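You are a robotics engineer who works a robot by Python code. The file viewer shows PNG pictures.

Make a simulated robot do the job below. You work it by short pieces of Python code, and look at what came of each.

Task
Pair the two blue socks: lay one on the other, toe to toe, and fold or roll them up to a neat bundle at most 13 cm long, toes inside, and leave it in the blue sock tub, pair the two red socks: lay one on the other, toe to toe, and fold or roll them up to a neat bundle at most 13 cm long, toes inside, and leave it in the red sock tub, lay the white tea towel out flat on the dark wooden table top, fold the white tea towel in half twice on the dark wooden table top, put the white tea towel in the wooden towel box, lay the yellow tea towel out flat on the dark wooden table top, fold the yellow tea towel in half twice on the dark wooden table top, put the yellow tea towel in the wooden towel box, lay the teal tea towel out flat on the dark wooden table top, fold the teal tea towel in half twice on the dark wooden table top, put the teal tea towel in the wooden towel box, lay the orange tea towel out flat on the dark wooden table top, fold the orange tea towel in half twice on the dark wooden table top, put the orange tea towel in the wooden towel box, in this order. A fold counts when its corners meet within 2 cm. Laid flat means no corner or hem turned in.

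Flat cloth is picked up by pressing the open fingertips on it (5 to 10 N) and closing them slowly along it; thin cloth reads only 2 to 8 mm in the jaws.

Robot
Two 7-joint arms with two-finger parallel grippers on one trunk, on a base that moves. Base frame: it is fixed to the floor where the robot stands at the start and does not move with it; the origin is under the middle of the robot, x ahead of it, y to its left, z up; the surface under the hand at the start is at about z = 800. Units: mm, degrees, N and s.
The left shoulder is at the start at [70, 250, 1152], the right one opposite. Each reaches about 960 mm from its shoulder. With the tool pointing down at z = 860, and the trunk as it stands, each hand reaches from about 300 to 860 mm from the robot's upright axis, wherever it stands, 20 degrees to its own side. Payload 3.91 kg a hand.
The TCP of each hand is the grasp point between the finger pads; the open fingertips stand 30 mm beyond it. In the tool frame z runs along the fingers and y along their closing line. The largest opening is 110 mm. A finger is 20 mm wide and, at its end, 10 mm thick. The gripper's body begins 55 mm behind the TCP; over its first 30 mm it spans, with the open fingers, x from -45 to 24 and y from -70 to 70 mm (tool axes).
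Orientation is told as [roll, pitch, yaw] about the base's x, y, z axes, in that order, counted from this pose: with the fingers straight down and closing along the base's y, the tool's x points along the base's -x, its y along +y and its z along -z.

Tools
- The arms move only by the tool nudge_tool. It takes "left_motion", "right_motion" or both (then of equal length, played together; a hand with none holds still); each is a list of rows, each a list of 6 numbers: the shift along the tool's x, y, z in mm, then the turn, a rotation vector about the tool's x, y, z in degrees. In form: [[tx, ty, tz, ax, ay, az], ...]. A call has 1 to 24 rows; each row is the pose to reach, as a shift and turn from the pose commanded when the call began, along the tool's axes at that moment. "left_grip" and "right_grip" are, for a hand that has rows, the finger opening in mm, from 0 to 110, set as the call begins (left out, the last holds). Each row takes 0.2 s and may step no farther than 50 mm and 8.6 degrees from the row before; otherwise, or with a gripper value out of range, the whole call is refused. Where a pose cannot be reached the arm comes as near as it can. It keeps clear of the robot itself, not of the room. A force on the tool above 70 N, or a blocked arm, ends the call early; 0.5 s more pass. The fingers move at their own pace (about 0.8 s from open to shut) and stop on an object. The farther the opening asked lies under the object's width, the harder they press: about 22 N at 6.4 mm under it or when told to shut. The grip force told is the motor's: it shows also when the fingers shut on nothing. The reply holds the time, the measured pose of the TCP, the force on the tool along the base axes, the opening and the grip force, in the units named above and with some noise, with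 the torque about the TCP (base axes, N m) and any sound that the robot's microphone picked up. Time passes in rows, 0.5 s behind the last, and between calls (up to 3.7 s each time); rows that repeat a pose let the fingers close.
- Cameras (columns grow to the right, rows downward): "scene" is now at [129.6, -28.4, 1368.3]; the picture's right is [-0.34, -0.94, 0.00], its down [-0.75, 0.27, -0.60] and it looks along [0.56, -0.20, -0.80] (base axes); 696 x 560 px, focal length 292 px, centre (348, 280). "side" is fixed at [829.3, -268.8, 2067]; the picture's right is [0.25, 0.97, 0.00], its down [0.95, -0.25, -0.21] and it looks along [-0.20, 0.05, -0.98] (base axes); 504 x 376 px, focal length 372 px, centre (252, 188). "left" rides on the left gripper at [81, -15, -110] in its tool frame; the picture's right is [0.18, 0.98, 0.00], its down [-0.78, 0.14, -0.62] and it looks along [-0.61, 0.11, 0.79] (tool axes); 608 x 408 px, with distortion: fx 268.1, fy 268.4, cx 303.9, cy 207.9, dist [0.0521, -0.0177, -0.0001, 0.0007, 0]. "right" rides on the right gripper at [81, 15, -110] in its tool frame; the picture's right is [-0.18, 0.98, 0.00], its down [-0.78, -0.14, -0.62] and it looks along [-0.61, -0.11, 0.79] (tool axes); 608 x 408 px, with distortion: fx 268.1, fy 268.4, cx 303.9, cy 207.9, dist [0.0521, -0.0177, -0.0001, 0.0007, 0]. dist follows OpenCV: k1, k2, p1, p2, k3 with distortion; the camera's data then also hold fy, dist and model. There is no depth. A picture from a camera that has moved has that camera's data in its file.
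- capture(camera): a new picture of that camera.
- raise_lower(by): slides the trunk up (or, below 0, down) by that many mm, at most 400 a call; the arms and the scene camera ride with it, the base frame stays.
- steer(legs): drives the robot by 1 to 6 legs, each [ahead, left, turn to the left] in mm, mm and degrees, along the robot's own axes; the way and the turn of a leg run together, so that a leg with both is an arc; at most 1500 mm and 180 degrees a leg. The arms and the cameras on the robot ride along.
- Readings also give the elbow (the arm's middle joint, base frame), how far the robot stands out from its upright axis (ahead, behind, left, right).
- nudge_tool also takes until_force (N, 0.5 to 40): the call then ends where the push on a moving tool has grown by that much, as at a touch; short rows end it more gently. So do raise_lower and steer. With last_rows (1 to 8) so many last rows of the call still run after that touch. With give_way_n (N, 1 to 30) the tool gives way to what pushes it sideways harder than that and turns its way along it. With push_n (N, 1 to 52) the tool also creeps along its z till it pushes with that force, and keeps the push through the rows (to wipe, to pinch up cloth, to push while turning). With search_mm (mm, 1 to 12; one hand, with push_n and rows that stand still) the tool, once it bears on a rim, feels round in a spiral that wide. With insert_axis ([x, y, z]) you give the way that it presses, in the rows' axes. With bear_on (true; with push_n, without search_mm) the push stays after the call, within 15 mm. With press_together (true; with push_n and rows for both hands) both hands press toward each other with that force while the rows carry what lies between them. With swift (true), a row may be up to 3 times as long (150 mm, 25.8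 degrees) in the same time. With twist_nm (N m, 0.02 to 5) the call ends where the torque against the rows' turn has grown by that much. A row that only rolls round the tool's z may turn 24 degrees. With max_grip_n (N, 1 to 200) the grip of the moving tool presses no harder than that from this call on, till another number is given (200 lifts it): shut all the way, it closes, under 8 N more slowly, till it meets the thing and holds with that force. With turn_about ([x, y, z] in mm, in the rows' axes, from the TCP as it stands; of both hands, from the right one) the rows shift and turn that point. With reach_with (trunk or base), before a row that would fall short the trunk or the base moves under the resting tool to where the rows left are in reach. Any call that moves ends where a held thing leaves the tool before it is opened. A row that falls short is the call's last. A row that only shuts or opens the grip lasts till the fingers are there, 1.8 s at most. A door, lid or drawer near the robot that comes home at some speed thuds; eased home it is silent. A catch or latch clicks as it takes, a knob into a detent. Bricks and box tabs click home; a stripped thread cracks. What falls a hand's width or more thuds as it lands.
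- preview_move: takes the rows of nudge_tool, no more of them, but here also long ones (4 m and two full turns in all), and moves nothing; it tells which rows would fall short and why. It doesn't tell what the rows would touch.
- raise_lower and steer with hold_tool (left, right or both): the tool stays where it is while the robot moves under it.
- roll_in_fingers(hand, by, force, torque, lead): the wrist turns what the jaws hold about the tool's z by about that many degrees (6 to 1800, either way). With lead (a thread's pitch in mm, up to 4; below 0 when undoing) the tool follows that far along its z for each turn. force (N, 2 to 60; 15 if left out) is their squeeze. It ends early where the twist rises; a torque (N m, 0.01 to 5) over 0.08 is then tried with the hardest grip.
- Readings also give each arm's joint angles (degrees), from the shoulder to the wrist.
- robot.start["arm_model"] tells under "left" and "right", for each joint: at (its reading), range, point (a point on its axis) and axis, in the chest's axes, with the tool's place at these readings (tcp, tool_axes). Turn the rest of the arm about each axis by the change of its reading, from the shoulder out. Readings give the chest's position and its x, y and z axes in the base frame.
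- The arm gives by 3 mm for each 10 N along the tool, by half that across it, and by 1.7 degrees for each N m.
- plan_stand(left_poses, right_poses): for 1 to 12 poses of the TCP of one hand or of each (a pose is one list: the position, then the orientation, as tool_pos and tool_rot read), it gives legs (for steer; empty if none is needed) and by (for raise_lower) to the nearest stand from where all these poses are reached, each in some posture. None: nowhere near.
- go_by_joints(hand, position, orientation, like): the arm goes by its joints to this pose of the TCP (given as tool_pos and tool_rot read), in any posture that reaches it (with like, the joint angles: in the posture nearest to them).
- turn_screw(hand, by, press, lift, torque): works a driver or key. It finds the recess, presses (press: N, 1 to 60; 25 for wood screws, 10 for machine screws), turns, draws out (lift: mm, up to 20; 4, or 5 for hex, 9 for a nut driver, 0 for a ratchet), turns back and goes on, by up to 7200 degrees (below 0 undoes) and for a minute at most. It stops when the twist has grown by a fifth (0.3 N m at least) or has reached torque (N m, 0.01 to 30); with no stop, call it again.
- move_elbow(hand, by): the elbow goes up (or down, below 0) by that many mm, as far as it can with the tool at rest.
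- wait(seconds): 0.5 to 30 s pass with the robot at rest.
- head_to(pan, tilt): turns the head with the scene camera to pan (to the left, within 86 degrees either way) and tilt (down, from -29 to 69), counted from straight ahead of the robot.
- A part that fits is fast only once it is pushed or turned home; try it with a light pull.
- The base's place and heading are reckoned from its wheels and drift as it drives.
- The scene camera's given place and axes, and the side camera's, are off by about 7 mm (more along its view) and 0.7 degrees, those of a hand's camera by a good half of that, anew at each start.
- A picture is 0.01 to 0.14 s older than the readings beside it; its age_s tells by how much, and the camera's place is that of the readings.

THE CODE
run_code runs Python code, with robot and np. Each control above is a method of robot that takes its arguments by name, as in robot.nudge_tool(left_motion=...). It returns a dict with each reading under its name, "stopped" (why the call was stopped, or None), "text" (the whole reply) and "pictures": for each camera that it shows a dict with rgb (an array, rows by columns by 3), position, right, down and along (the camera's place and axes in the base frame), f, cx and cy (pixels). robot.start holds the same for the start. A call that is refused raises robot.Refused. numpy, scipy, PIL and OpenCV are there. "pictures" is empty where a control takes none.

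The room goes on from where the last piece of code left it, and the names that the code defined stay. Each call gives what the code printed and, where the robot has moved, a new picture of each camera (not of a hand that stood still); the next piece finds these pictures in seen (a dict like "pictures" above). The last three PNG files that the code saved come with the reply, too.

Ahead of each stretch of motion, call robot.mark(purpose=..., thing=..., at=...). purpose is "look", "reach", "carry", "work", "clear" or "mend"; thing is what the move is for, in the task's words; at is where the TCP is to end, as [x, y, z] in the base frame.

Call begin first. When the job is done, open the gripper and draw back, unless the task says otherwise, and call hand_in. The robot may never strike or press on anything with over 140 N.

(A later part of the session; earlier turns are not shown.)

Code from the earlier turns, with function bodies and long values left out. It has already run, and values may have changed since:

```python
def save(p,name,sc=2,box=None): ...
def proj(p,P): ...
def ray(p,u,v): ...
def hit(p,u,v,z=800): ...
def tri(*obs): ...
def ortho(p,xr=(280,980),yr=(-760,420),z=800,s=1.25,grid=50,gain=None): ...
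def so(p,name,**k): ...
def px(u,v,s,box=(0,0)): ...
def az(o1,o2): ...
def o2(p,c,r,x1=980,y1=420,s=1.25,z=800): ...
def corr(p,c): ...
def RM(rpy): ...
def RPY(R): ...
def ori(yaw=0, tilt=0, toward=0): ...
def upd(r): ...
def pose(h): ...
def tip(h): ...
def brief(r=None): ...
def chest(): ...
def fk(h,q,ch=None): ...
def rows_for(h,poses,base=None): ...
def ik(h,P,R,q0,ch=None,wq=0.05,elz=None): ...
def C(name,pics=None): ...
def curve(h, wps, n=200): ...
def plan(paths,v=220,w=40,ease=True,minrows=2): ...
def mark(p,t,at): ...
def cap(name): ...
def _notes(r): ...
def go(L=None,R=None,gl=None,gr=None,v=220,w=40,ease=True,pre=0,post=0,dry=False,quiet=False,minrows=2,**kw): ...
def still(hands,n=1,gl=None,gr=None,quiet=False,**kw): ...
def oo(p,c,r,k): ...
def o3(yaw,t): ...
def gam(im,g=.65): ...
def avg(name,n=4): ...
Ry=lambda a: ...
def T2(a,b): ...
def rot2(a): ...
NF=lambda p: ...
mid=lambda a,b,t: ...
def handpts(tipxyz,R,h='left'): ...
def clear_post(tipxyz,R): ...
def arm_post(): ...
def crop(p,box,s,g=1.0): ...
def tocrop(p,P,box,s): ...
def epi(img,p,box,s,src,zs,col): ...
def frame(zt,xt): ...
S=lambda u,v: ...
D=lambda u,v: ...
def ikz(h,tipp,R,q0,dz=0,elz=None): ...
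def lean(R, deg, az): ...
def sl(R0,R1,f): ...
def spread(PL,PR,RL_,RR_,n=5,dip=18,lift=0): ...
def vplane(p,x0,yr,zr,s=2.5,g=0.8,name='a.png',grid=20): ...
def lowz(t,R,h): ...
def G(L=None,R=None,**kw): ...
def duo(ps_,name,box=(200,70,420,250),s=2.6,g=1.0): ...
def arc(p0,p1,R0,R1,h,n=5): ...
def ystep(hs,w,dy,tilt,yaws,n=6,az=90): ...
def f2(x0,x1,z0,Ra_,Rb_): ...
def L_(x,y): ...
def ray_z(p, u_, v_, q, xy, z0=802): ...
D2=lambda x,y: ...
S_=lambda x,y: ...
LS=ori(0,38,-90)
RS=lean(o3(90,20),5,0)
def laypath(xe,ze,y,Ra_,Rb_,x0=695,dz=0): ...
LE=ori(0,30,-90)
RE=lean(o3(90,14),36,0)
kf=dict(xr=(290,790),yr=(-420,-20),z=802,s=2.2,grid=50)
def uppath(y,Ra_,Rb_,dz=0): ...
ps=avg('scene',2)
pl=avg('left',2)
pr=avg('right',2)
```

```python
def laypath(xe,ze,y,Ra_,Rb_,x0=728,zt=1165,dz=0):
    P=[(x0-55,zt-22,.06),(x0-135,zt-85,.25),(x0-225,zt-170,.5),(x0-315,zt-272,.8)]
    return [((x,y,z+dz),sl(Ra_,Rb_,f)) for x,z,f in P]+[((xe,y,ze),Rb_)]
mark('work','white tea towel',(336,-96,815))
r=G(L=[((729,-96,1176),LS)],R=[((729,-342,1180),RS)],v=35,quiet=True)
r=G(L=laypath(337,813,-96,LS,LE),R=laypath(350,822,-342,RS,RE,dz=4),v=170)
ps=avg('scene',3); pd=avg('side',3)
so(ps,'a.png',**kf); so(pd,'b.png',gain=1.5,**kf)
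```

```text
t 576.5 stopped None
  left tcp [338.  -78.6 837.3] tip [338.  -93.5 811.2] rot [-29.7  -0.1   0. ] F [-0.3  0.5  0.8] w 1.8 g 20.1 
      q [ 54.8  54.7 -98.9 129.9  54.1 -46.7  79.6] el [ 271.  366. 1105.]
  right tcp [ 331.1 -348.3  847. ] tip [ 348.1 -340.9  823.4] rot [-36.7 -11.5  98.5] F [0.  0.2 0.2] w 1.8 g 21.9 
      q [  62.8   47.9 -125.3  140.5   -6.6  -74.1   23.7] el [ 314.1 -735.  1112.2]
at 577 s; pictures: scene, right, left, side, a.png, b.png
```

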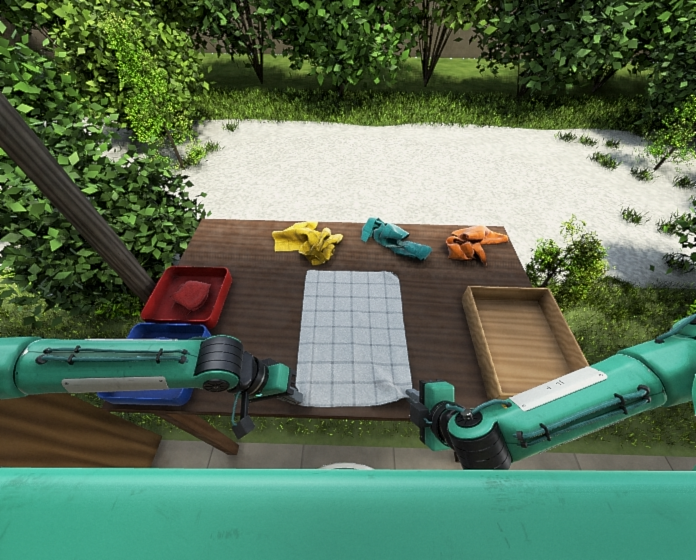

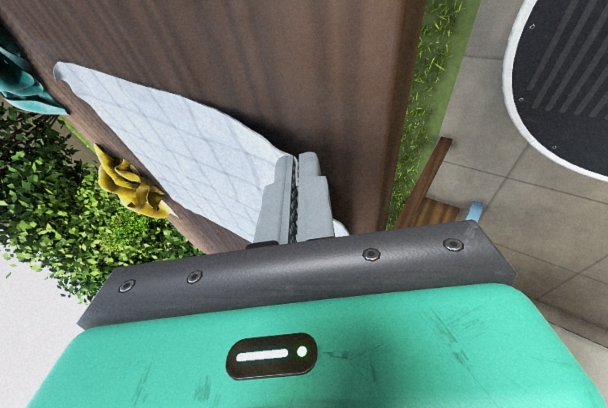

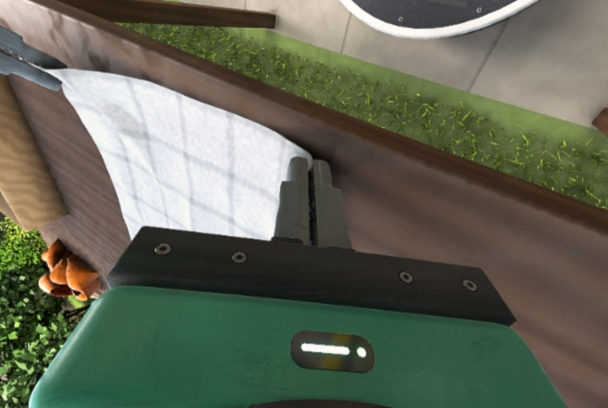

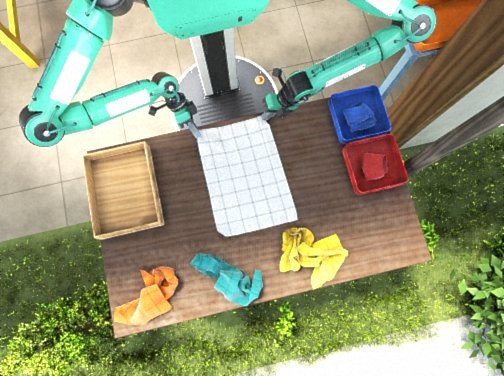

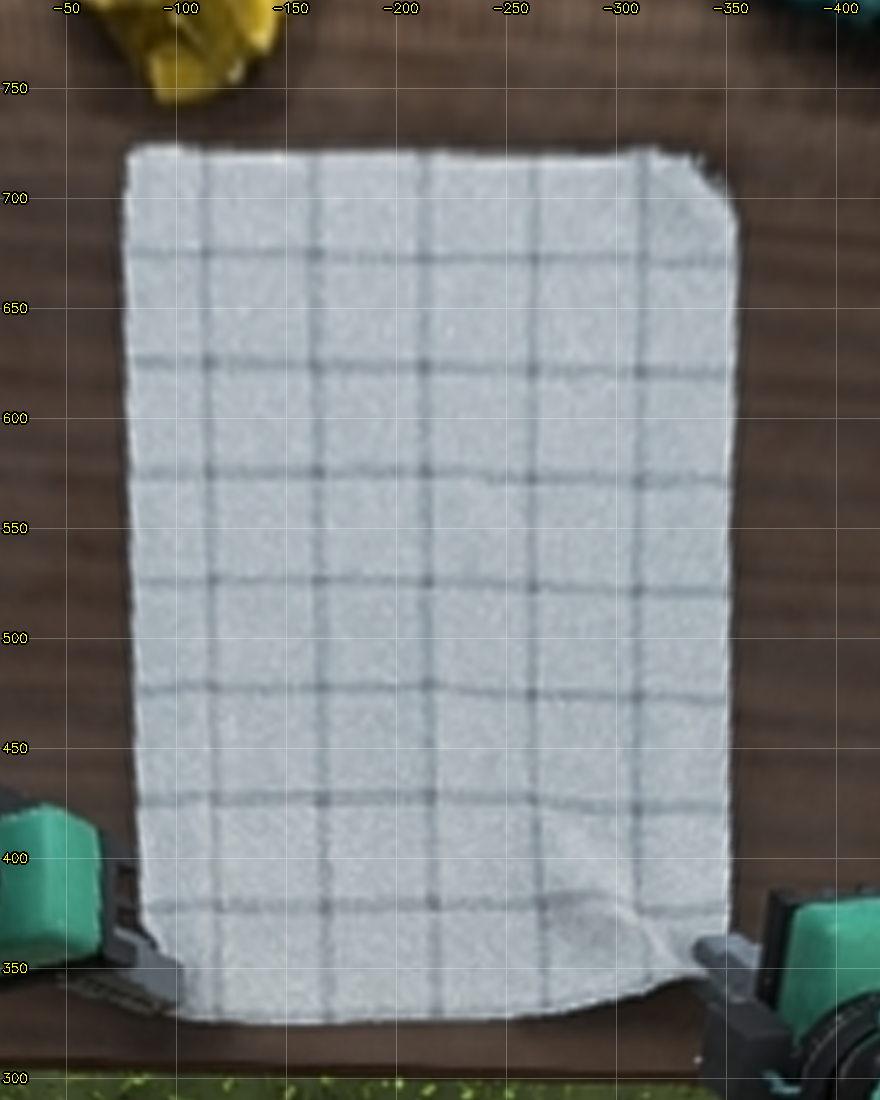

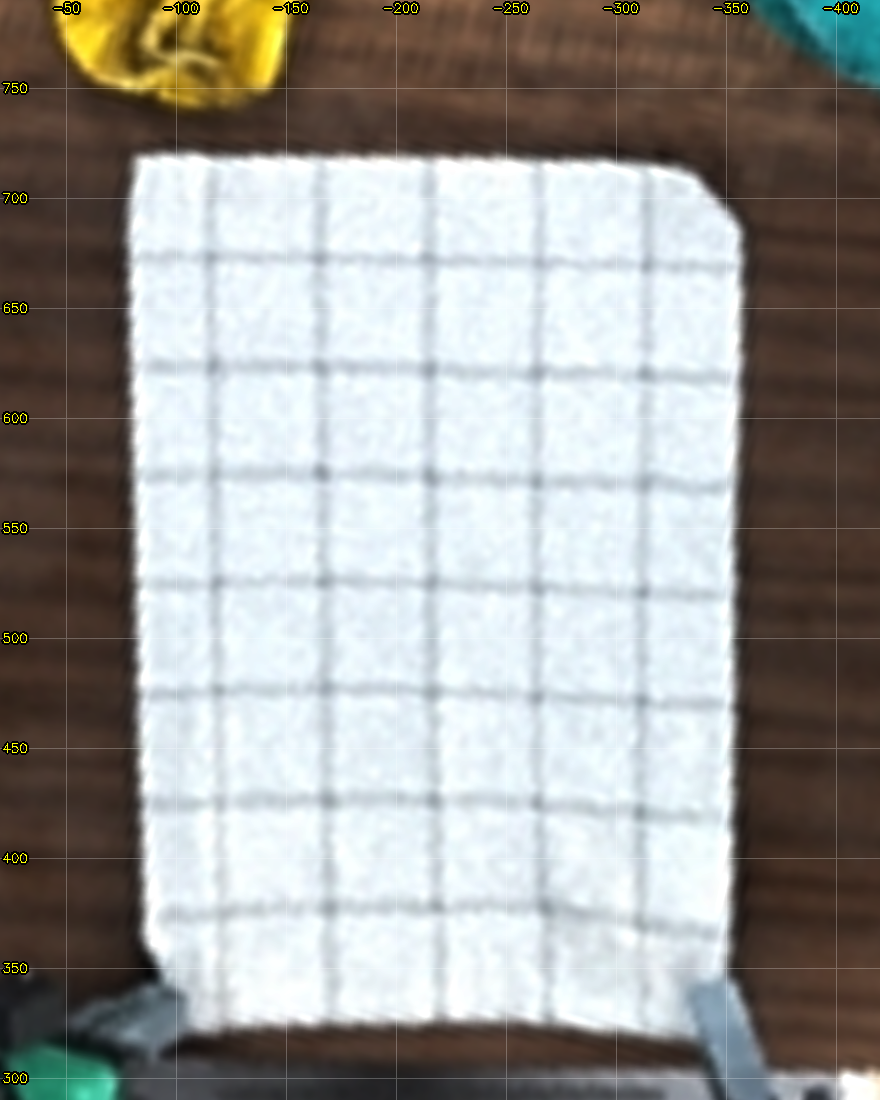

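```python
pr=avg('right',6)
save(gam(pr['rgb'],1.2),'a.png',14,box=(40,48,110,105))
save(gam(ps['rgb'],1.0),'b.png',20,box=(370,260,415,295))
```

```text
at 577 s; pictures: a.png, b.png
```

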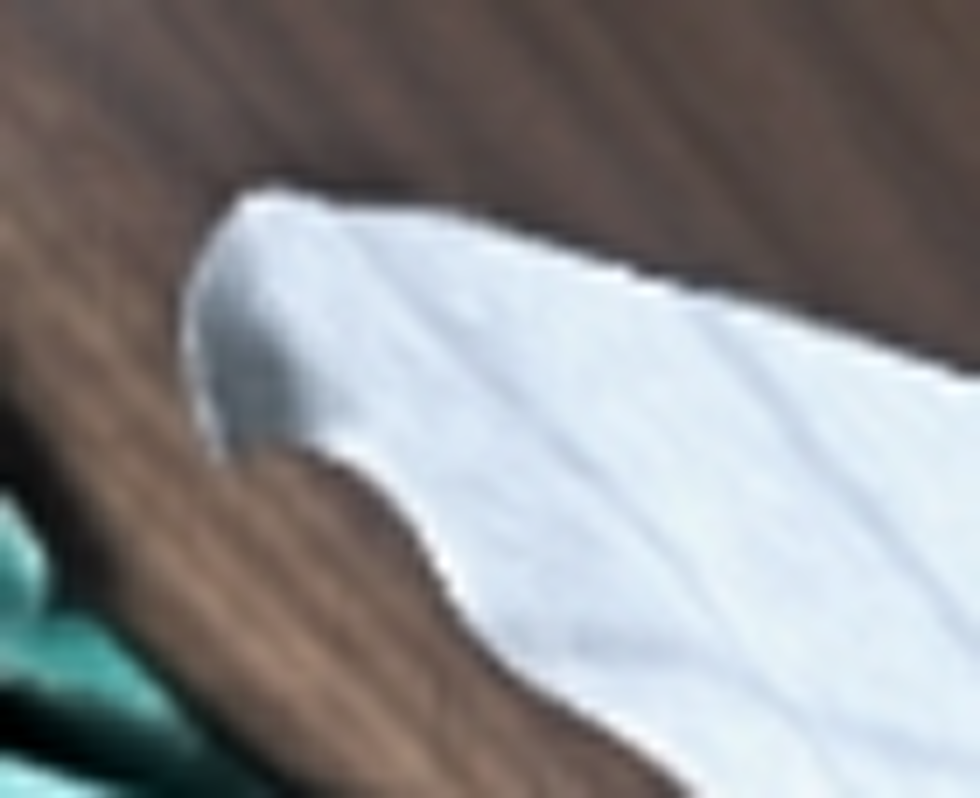

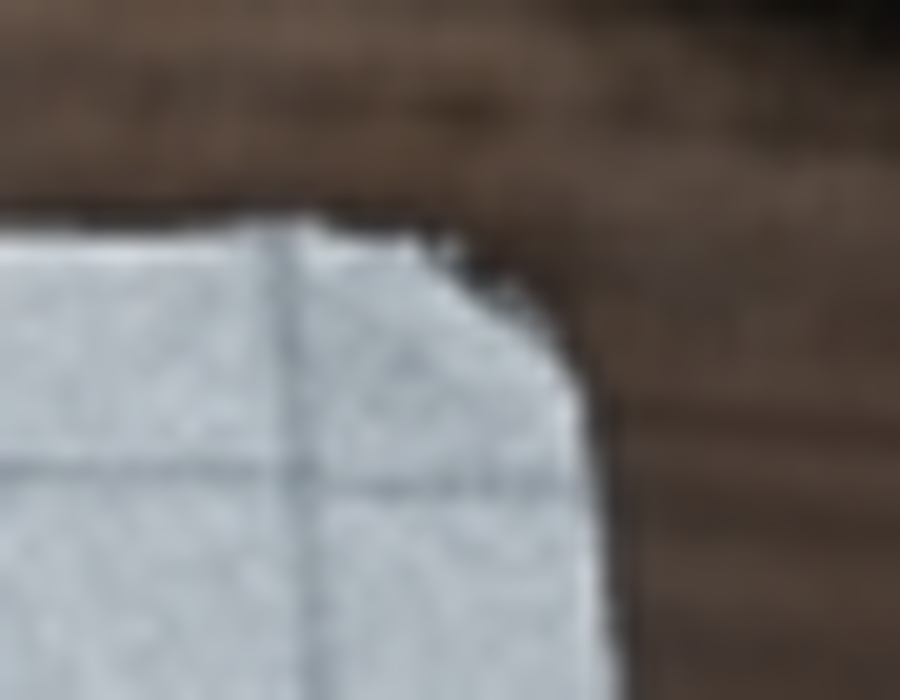

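```python
r=still(['left','right'],1,gl=24,gr=24,quiet=True)
Lb=ori(0,4,90); RF=o3(90,0)
tl,tr=tip('left'),tip('right'); Rc=pose('right')[1]
mark('clear','white tea towel',(345,-50,850))
r=G(L=[((339,-94,812),sl(LE,Lb,.6)),((339,-90,803.5),Lb),((339,-68,803),Lb),((339,-48,803),Lb),((350,-45,850),Lb)],
    R=[(tr-22*Rc[:,2],None),(tr-32*Rc[:,2]+[4,0,12],None),((380,-352,885),sl(Rc,RF,.4)),((450,-345,895),sl(Rc,RF,.8)),((520,-340,890),RF)],v=120,w=45)
ps=avg('scene',3); pl=avg('left',3)
so(ps,'a.png',**kf); save(gam(pl['rgb'],1.2),'b.png',4,box=(120,60,380,260))
```

```text
Traceback (most recent call last):
  File "code202", line 5, in <module>
    r=G(L=[((339,-94,812),sl(LE,Lb,.6)),((339,-90,803.5),Lb),((339,-68,803),Lb),((339,-48,803),Lb),((350,-45,850),Lb)],
  File "code121", line 6, in G
    if 'every row' not in r['text']: raise RuntimeError(r['text'][:700])
                                     ^^^^^^^^^^^^^^^^^^^^^^^^^^^^^^^^^^^
RuntimeError: right hand would fall short: row 4, 5, 6, 7 (row 4: joint 4 at its end (1 is at the shoulder); short by 13.0 mm and 0.0 degrees; another posture of the arm reaches the last pose; with reach_with the robot looks for a place from which the rows are in reach)
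at 577 s; pictures: scene, right, left, side
```

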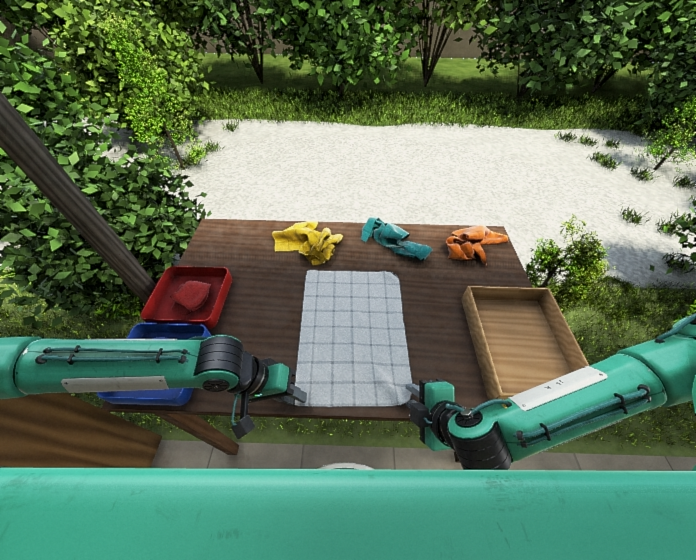

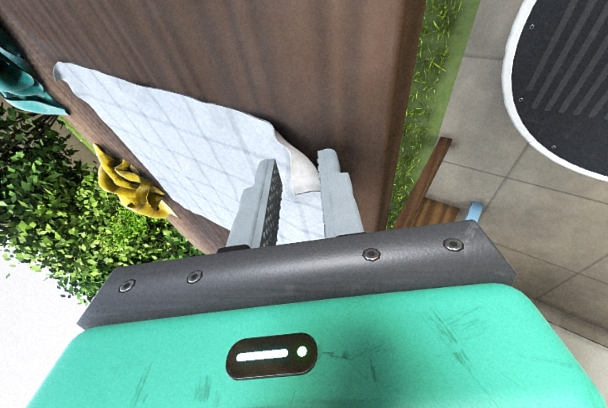

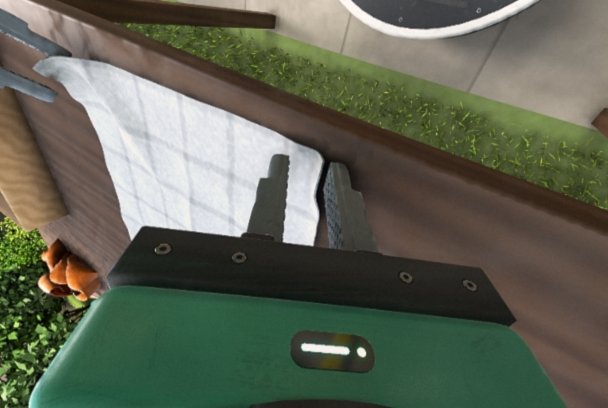

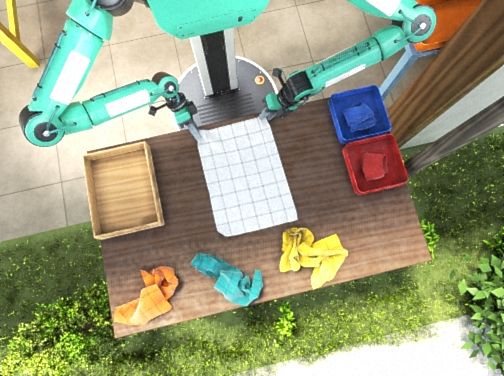

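```python
pl=avg('left',3); pr=avg('right',3)
duo([pl,pr],'a.png',box=(230,100,390,240),s=4,g=1.3)
```

```text
at 577 s; pictures: a.png
```

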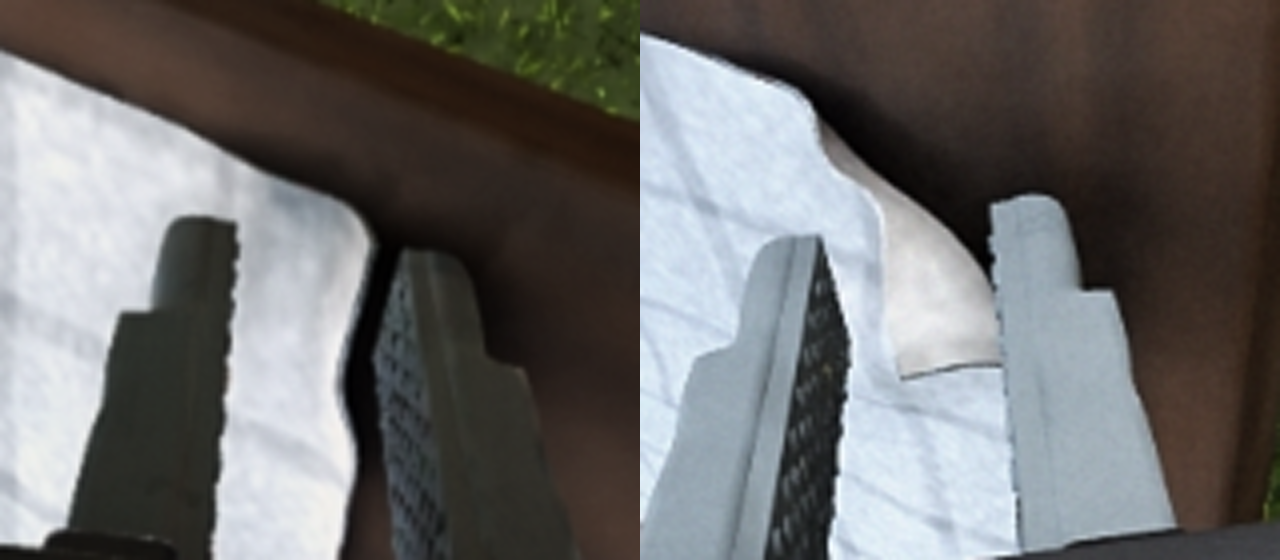

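```python
Lb=ori(0,4,90); RF=o3(90,0)
mark('work','white tea towel',(305,-366,809))
r=G(L=[((339,-93,812),sl(LE,Lb,.3)),((339,-92,810),sl(LE,Lb,.8)),((339,-90,804),Lb),((339,-80,803),Lb),((339,-66,803),Lb),((339,-48,803),Lb),((350,-45,850),Lb)],
    R=[((346,-346,838),sl(Rc,RF,.45)),((372,-326,842),sl(Rc,RF,.9)),((381,-317,820),RF),((374,-322,809.5),RF),((340,-343,809),RF),((304,-366,809),RF),((325,-372,850),RF)],v=110,w=45)
ps=avg('scene',3); pl=avg('left',3); pr=avg('right',3)
so(ps,'a.png',**kf); duo([pl,pr],'b.png',box=(120,0,500,260),s=1.6,g=1.3)
```

```text
t 580.4 stopped None
  left tcp [349.9 -47.4 880. ] tip [350.  -45.4 850.1] rot [ 3.9 -0.2 -0.2] F [0.1 0.2 0.3] w 23.9 g 0.0 
      q [  67.    42.3 -100.7  132.7   59.4  -87.    93.8] el [ 354.1  306.1 1126.1]
  right tcp [ 325.9 -372.8  879.7] tip [ 326.  -372.7  849.7] rot [-0.1 -0.2 89.8] F [ 0.   0.2 -0.4] w 23.9 g 0.1 
      q [  80.2   45.6 -118.   137.5   58.1  -72.6    8.8] el [ 356.9 -722.1 1190.9]
at 580 s; pictures: scene, right, left, side, a.png, b.png
```

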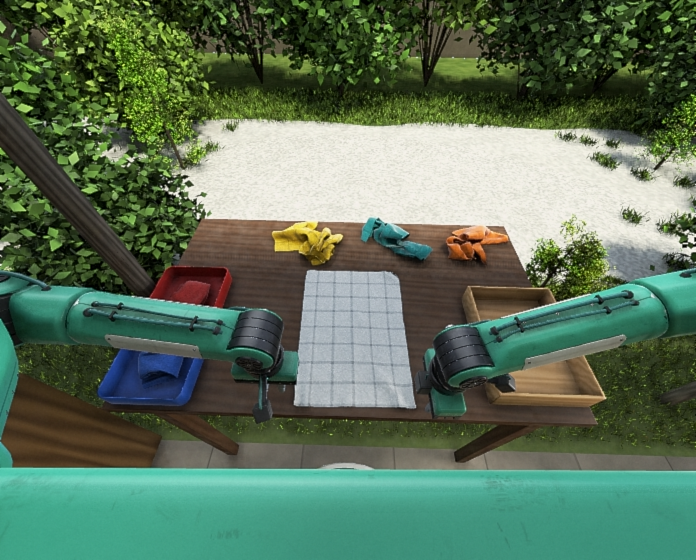

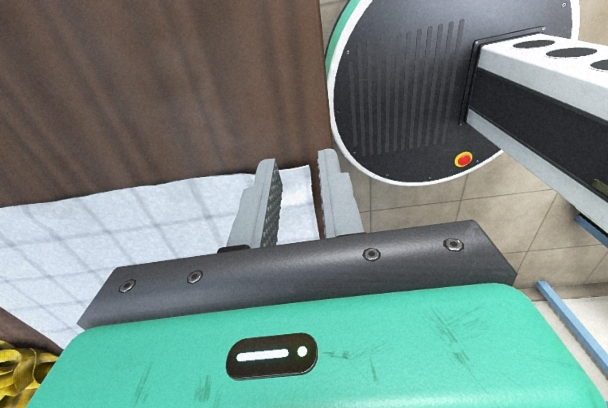

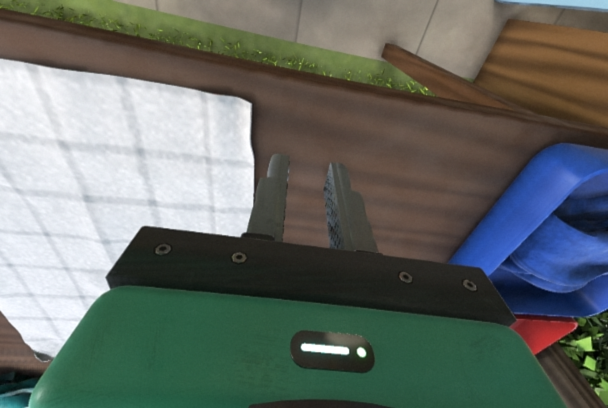

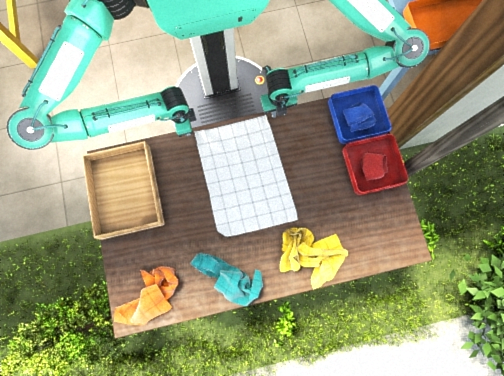

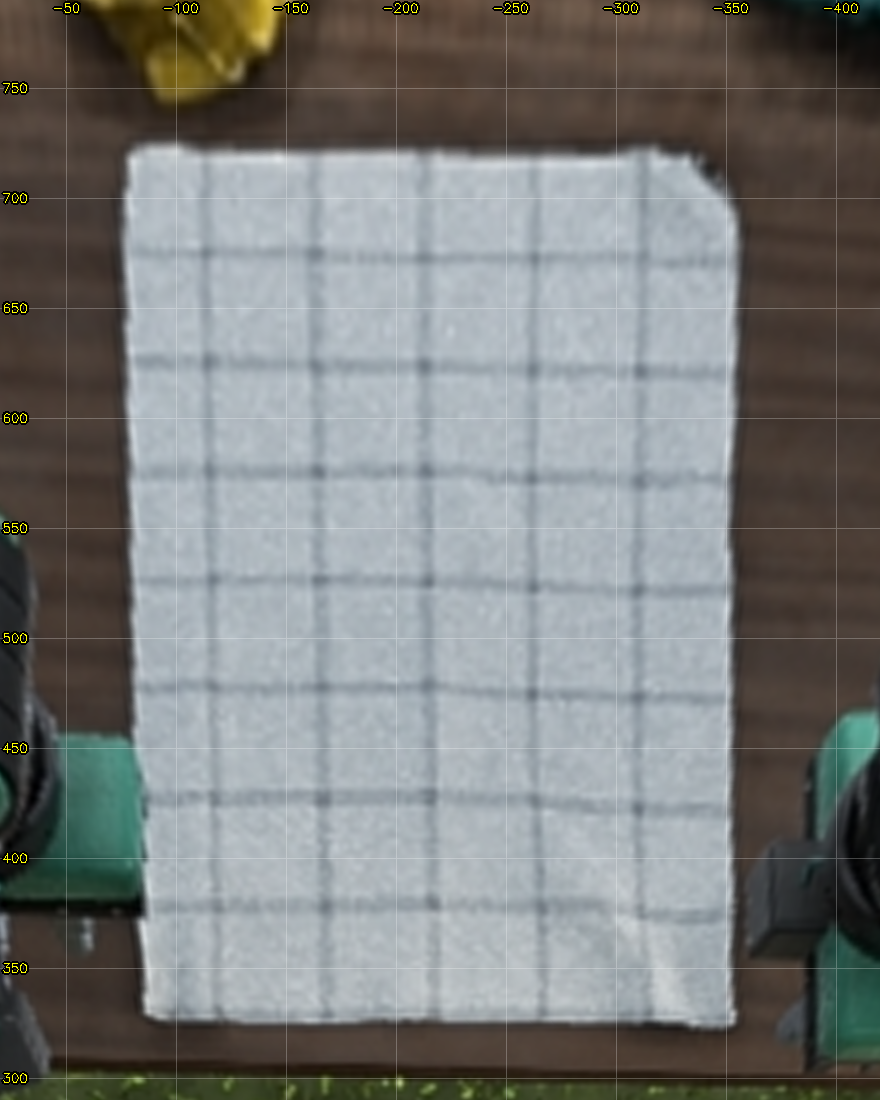

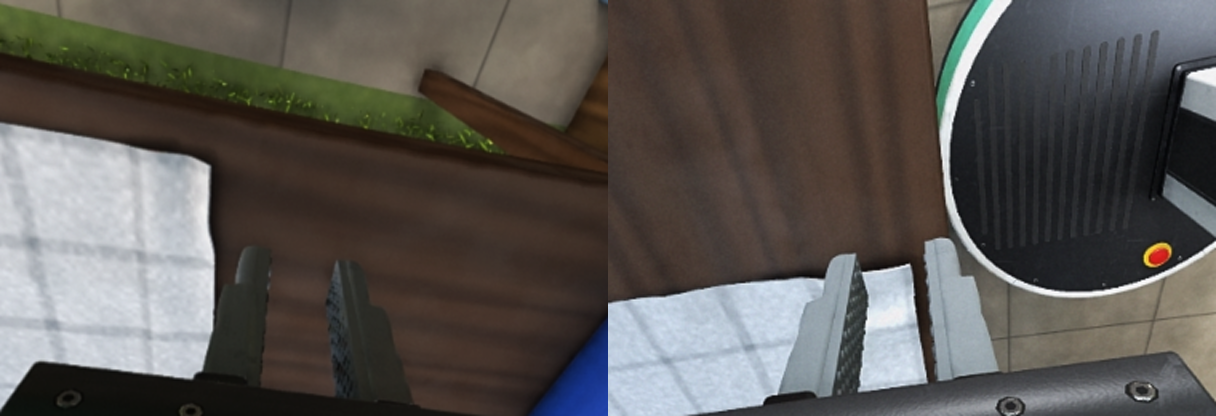

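```python
LF=ori(-90,1.3,180); RF1=ori(90,1.3,180)
mark('work','white tea towel',(722,-358,809))
r=G(L=[((430,-60,880),sl(Lb,LF,.25)),((560,-80,885),sl(Lb,LF,.7)),((670,-92,870),LF),((700,-94,860),LF),((706,-95,855),LF),((707,-95,845),LF)],
    R=[((430,-355,880),RF),((600,-320,860),RF),((662,-305,825),RF),((674,-314,809.5),RF),((722,-358,809),RF),((712,-346,850),RF1)],gl=34,v=190,w=50)
ps=avg('scene',3); pl=avg('left',3); pr=avg('right',3)
so(pl,'a.png',xr=(650,770),yr=(-160,-40),z=801,s=6,grid=10,gain=1.3); so(pr,'b.png',xr=(650,770),yr=(-400,-280),z=806,s=6,grid=10,gain=1.3)
so(ps,'c.png',**kf)
```

```text
t 584.2 stopped None
  left tcp [708.  -94.3 875.4] tip [707.4 -94.3 845.4] rot [ -1.1   0.  -89.5] F [0.2 0.3 0.8] w 33.8 g 0.0 
      q [ 77.8  17.6 -97.3  63.2  85.  -75.6 -42.6] el [ 448.9  154.  1165.9]
  right tcp [ 712.  -345.5  879.7] tip [ 711.4 -345.7  849.7] rot [ 1.2  0.3 89.8] F [-0.5  0.5 -0.3] w 23.9 g 0.0 
      q [  82.2   21.1 -104.9   64.5   91.4  -71.7  -45.7] el [ 446.  -574.1 1194.1]
at 584 s; pictures: scene, right, left, side, a.png, b.png, c.png
```

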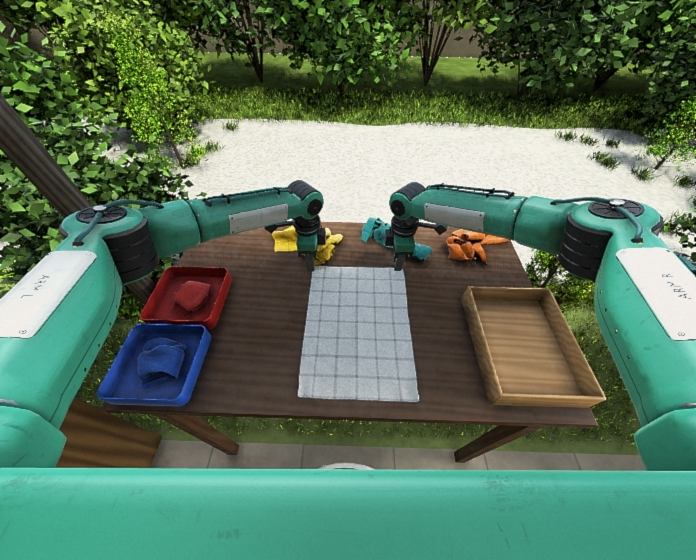

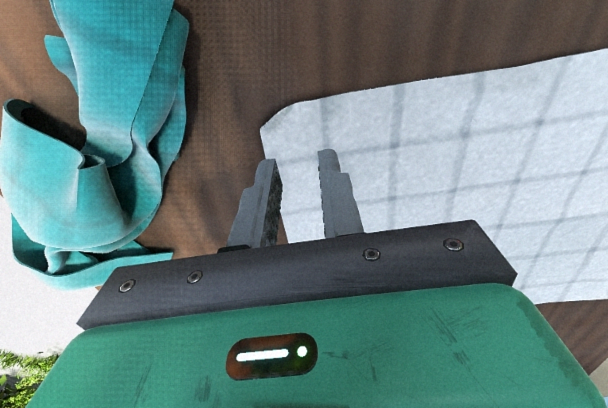

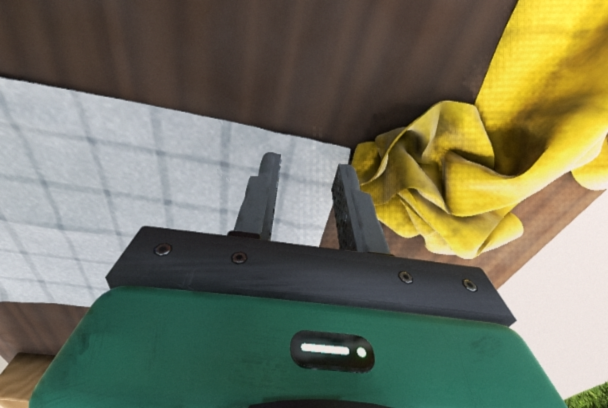

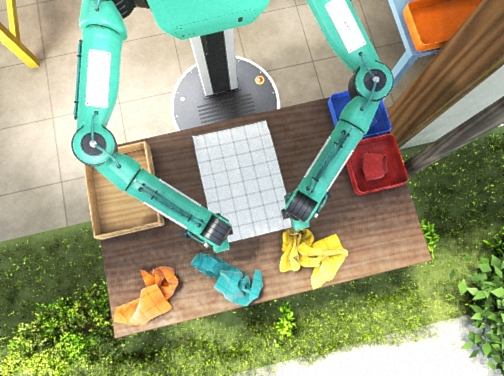

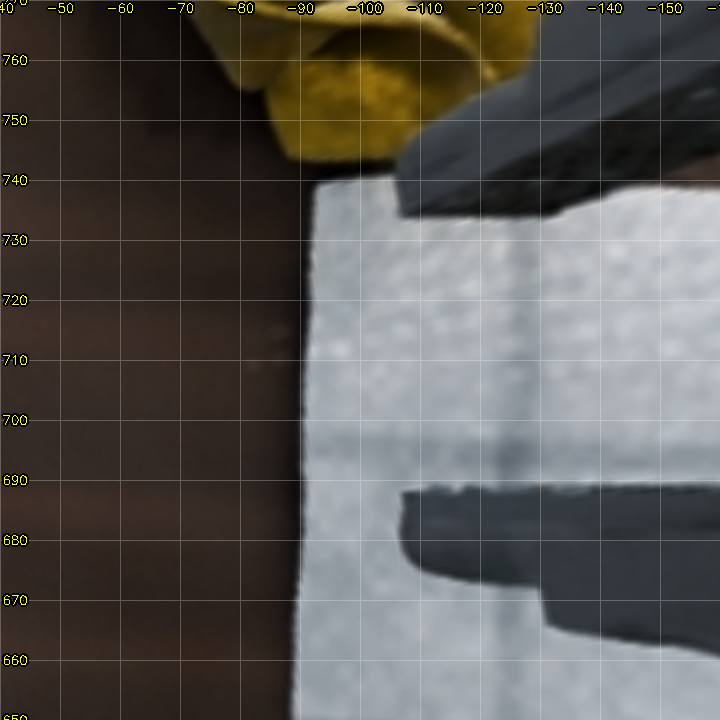

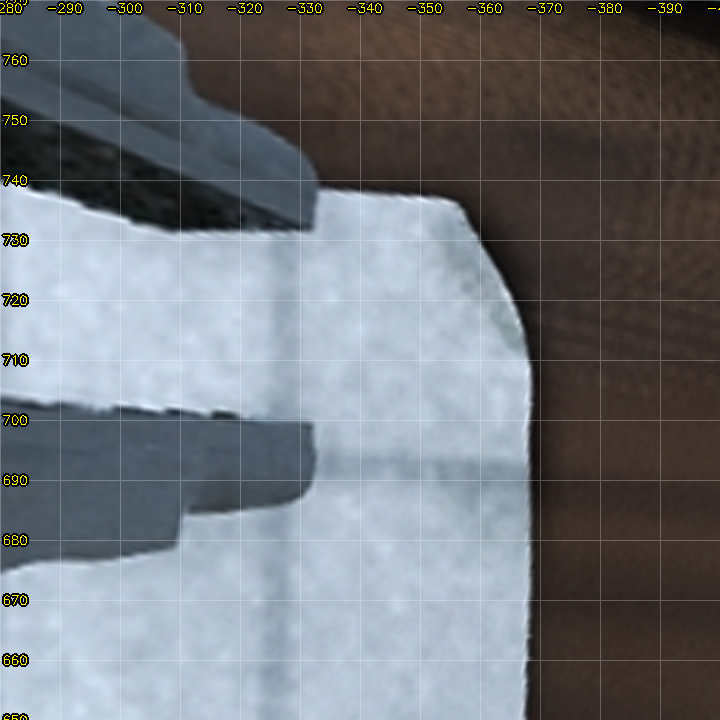

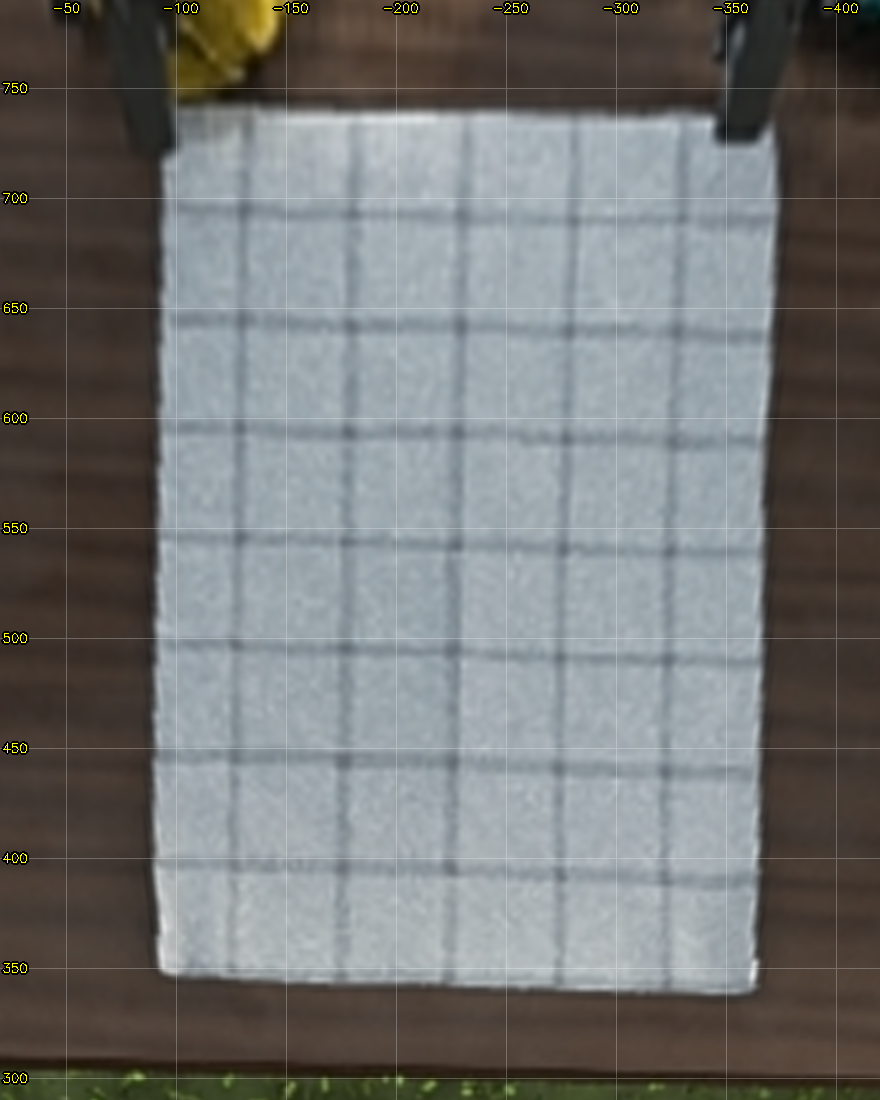

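```python
RD=ori(35,1.5,125); Lt=ori(-90,5,0)
mark('reach','white tea towel',(707,-108,800))
r=G(L=[((722,-107,822),Lt),((723,-107,805),Lt)],R=[((728,-357,832),RD),((730,-359,812),RD)],gr=30,v=70,w=50,quiet=True)
r=still(['left','right'],4,push_n=4)
tl=tip('left')
r=go(L=[(tl+[-10,0,0],ori(-90,3,0)),(tl+[-17,0,0],LF)],v=25,w=10,push_n=5)
pl=avg('left',2); pr=avg('right',2)
duo([pl,pr],'a.png',g=1.2)
```

```text
t 588.2 stopped None
  left tcp [ 720.3 -106.5  832.3] tip [ 722.8 -106.4  802.4] rot [  4.7   0.2 -90.3] F [-0.3  0.3  4.6] w 33.8 g 0.0 
      q [ 74.5  15.1 -98.3  59.9  78.8 -68.7 -41.9] el [ 447.  136. 1142.]
  right tcp [ 730.7 -360.   838. ] tip [ 730.1 -359.2  808. ] rot [ 1.9  0.  35.2] F [ 1.2 -0.5  6. ] w 29.6 g 0.0 
      q [  78.2   19.  -104.5   55.6   92.8  -68.3    2. ] el [ 446.  -560.  1166.1]
t 589.7 stopped None
  left tcp [ 707.4 -106.5  830.1] tip [ 707.  -106.7  800.1] rot [ -0.8  -0.3 -89.8] F [2.  0.1 4.8] w 34.1 g 0.0 
      q [ 73.8  14.6 -96.9  58.2  82.7 -72.8 -44.2] el [ 446.1  132.8 1137. ]
  right tcp [ 730.8 -360.   838. ] tip [ 730.2 -359.2  808. ] rot [ 1.9  0.  35.2] F [ 0.2 -0.6  5.4] w 29.9 g 0.0 
      q [  78.2   19.  -104.5   55.7   92.8  -68.3    2. ] el [ 446.1 -561.1 1166.1]
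at 590 s; pictures: scene, right, left, side, a.png
```

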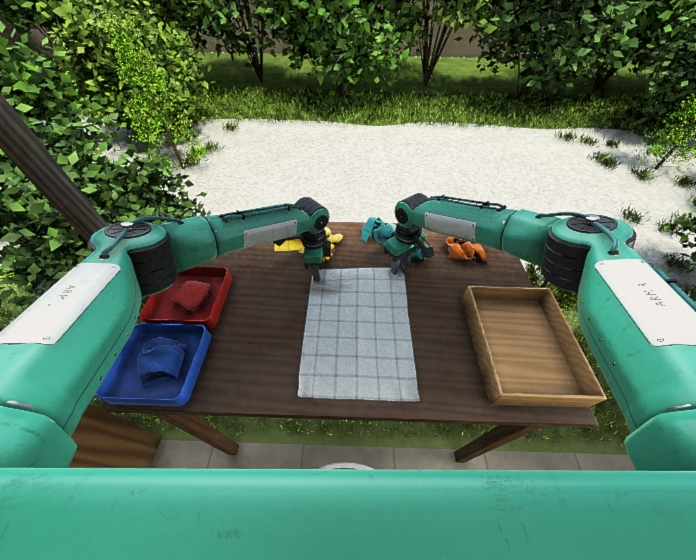

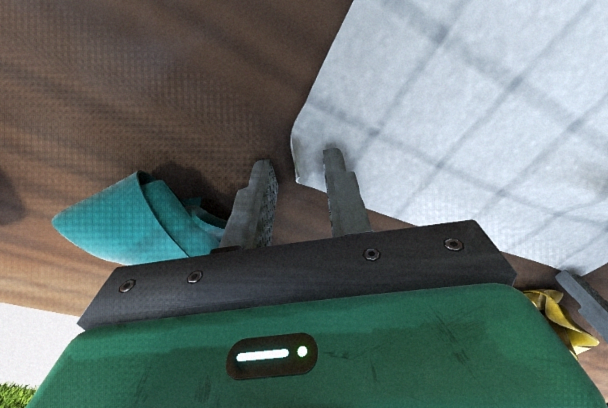

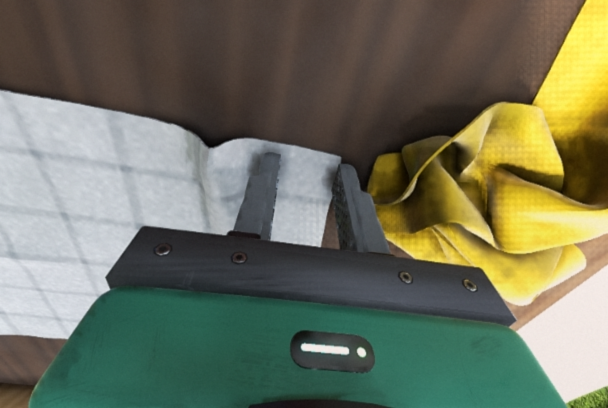

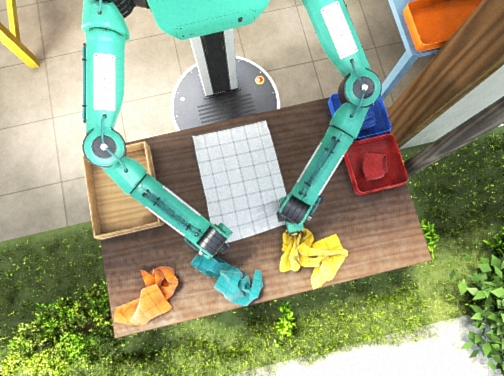

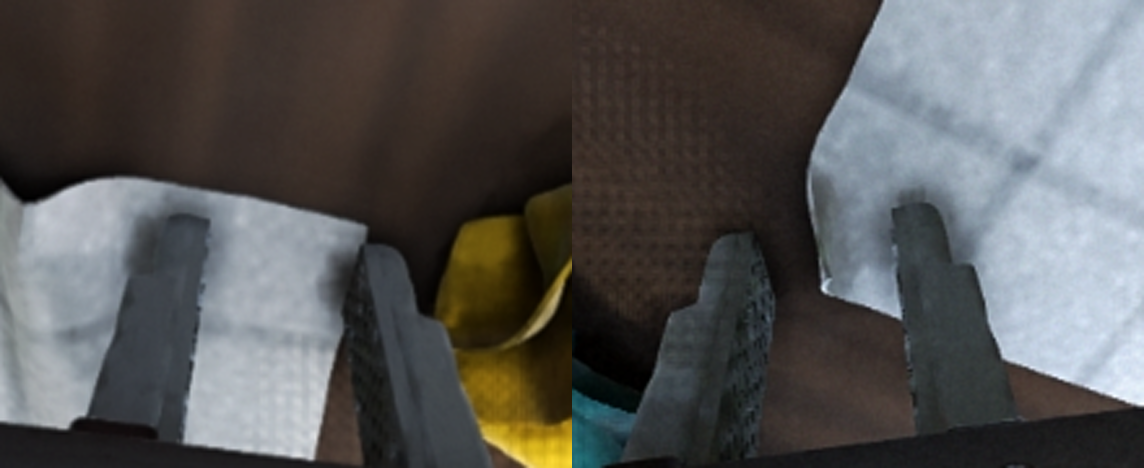

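```python
r=still(['left','right'],5,gl=0,gr=0,push_n=6)
pl=avg('left',2); pr=avg('right',2); ps=avg('scene',4)
duo([pl,pr],'a.png',g=1.2)
so(ps,'b.png',xr=(300,440),yr=(-400,-60),z=802,s=3.2,grid=20)
```

```text
t 591.4 stopped None
  left tcp [ 706.8 -106.6  830. ] tip [ 706.1 -106.8  800. ] rot [ -1.3  -0.4 -89.8] F [-0.5 -1.   6.9] w 2.1 g 21.7 
      q [ 73.6  14.4 -96.7  57.7  83.  -73.  -44.7] el [ 446.   132.  1136.1]
  right tcp [ 730.7 -357.7  838.6] tip [ 730.1 -357.   808.6] rot [ 1.8  0.1 35.3] F [-1.5  3.1  5.3] w 1.8 g 22.1 
      q [  78.2   18.7 -104.6   55.4   92.8  -68.5    2. ] el [ 446.  -557.8 1166. ]
at 591 s; pictures: scene, right, left, side, a.png, b.png
```

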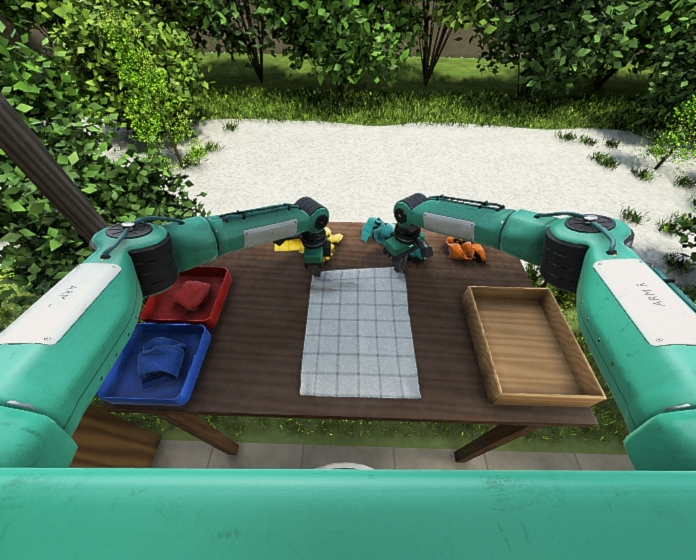

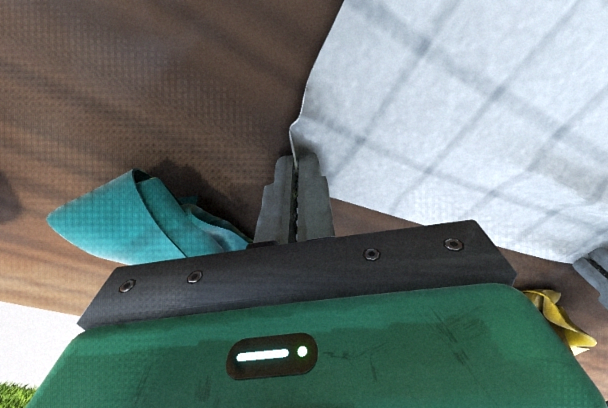

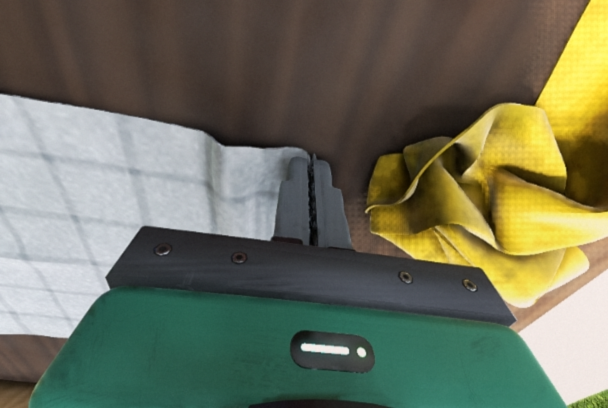

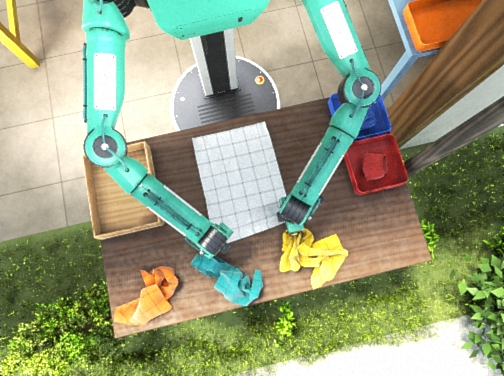

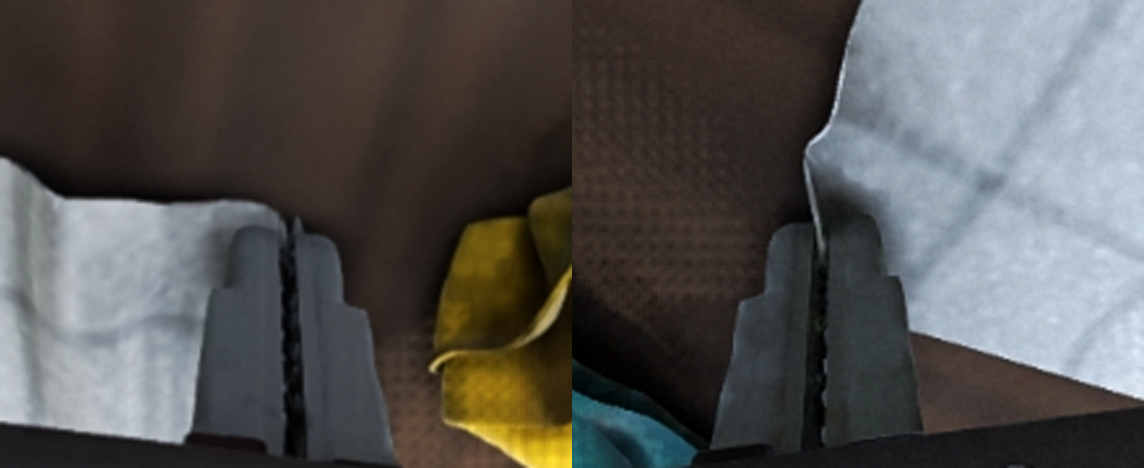

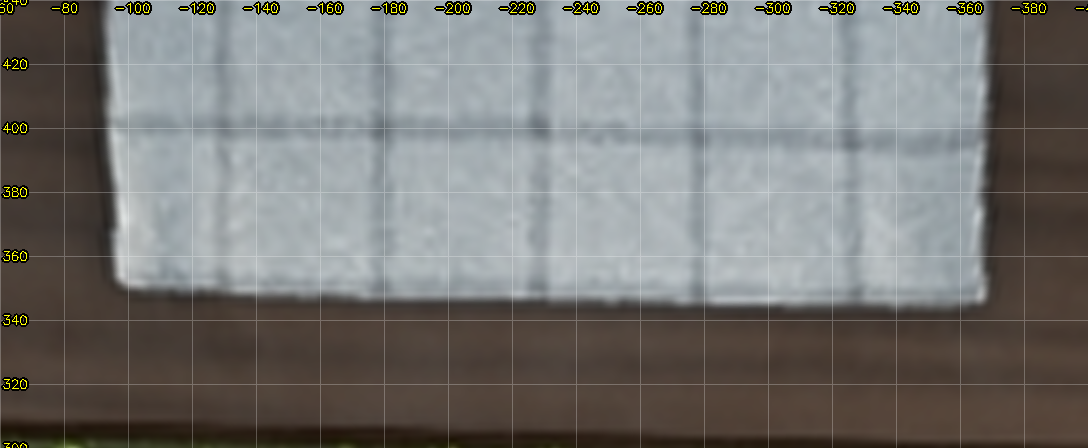

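```python
L1=ori(-90,38,0); R1=ori(140,30,50)
tl,tr=tip('left'),tip('right')
mark('work','white tea towel',(379,-107,817))
r=G(L=arc(tl,(379,-107,816),pose('left')[1],L1,125),R=arc(tr+[0,3,0],(359,-351,821),pose('right')[1],R1,125),v=190,w=50)
pl=avg('left',2); pr=avg('right',2); ps=avg('scene',3)
duo([pl,pr],'a.png',box=(170,50,450,260),s=2.2,g=1.2)
so(ps,'b.png',xr=(300,600),yr=(-400,-60),z=802,s=3.0,grid=20)
```

```text
t 595.3 stopped None
  left tcp [ 360.4 -106.2  835.7] tip [ 378.9 -106.1  812.1] rot [ 38.1   0.2 -90. ] F [ 0.3 -0.6  0.3] w 2.1 g 22.1 
      q [  63.9   27.  -121.8  131.9    8.9  -96.3   29.3] el [ 393.  218. 1081.]
  right tcp [ 349.2 -364.3  841.9] tip [ 359.  -352.9  815.9] rot [-30.    0.3 139.7] F [0.3 0.9 0.2] w 1.8 g 21.9 
      q [  71.8   55.9 -124.6  136.5   15.4  -48.4  -30.5] el [ 292.9 -771.  1164.8]
at 595 s; pictures: scene, right, left, side, a.png, b.png
```

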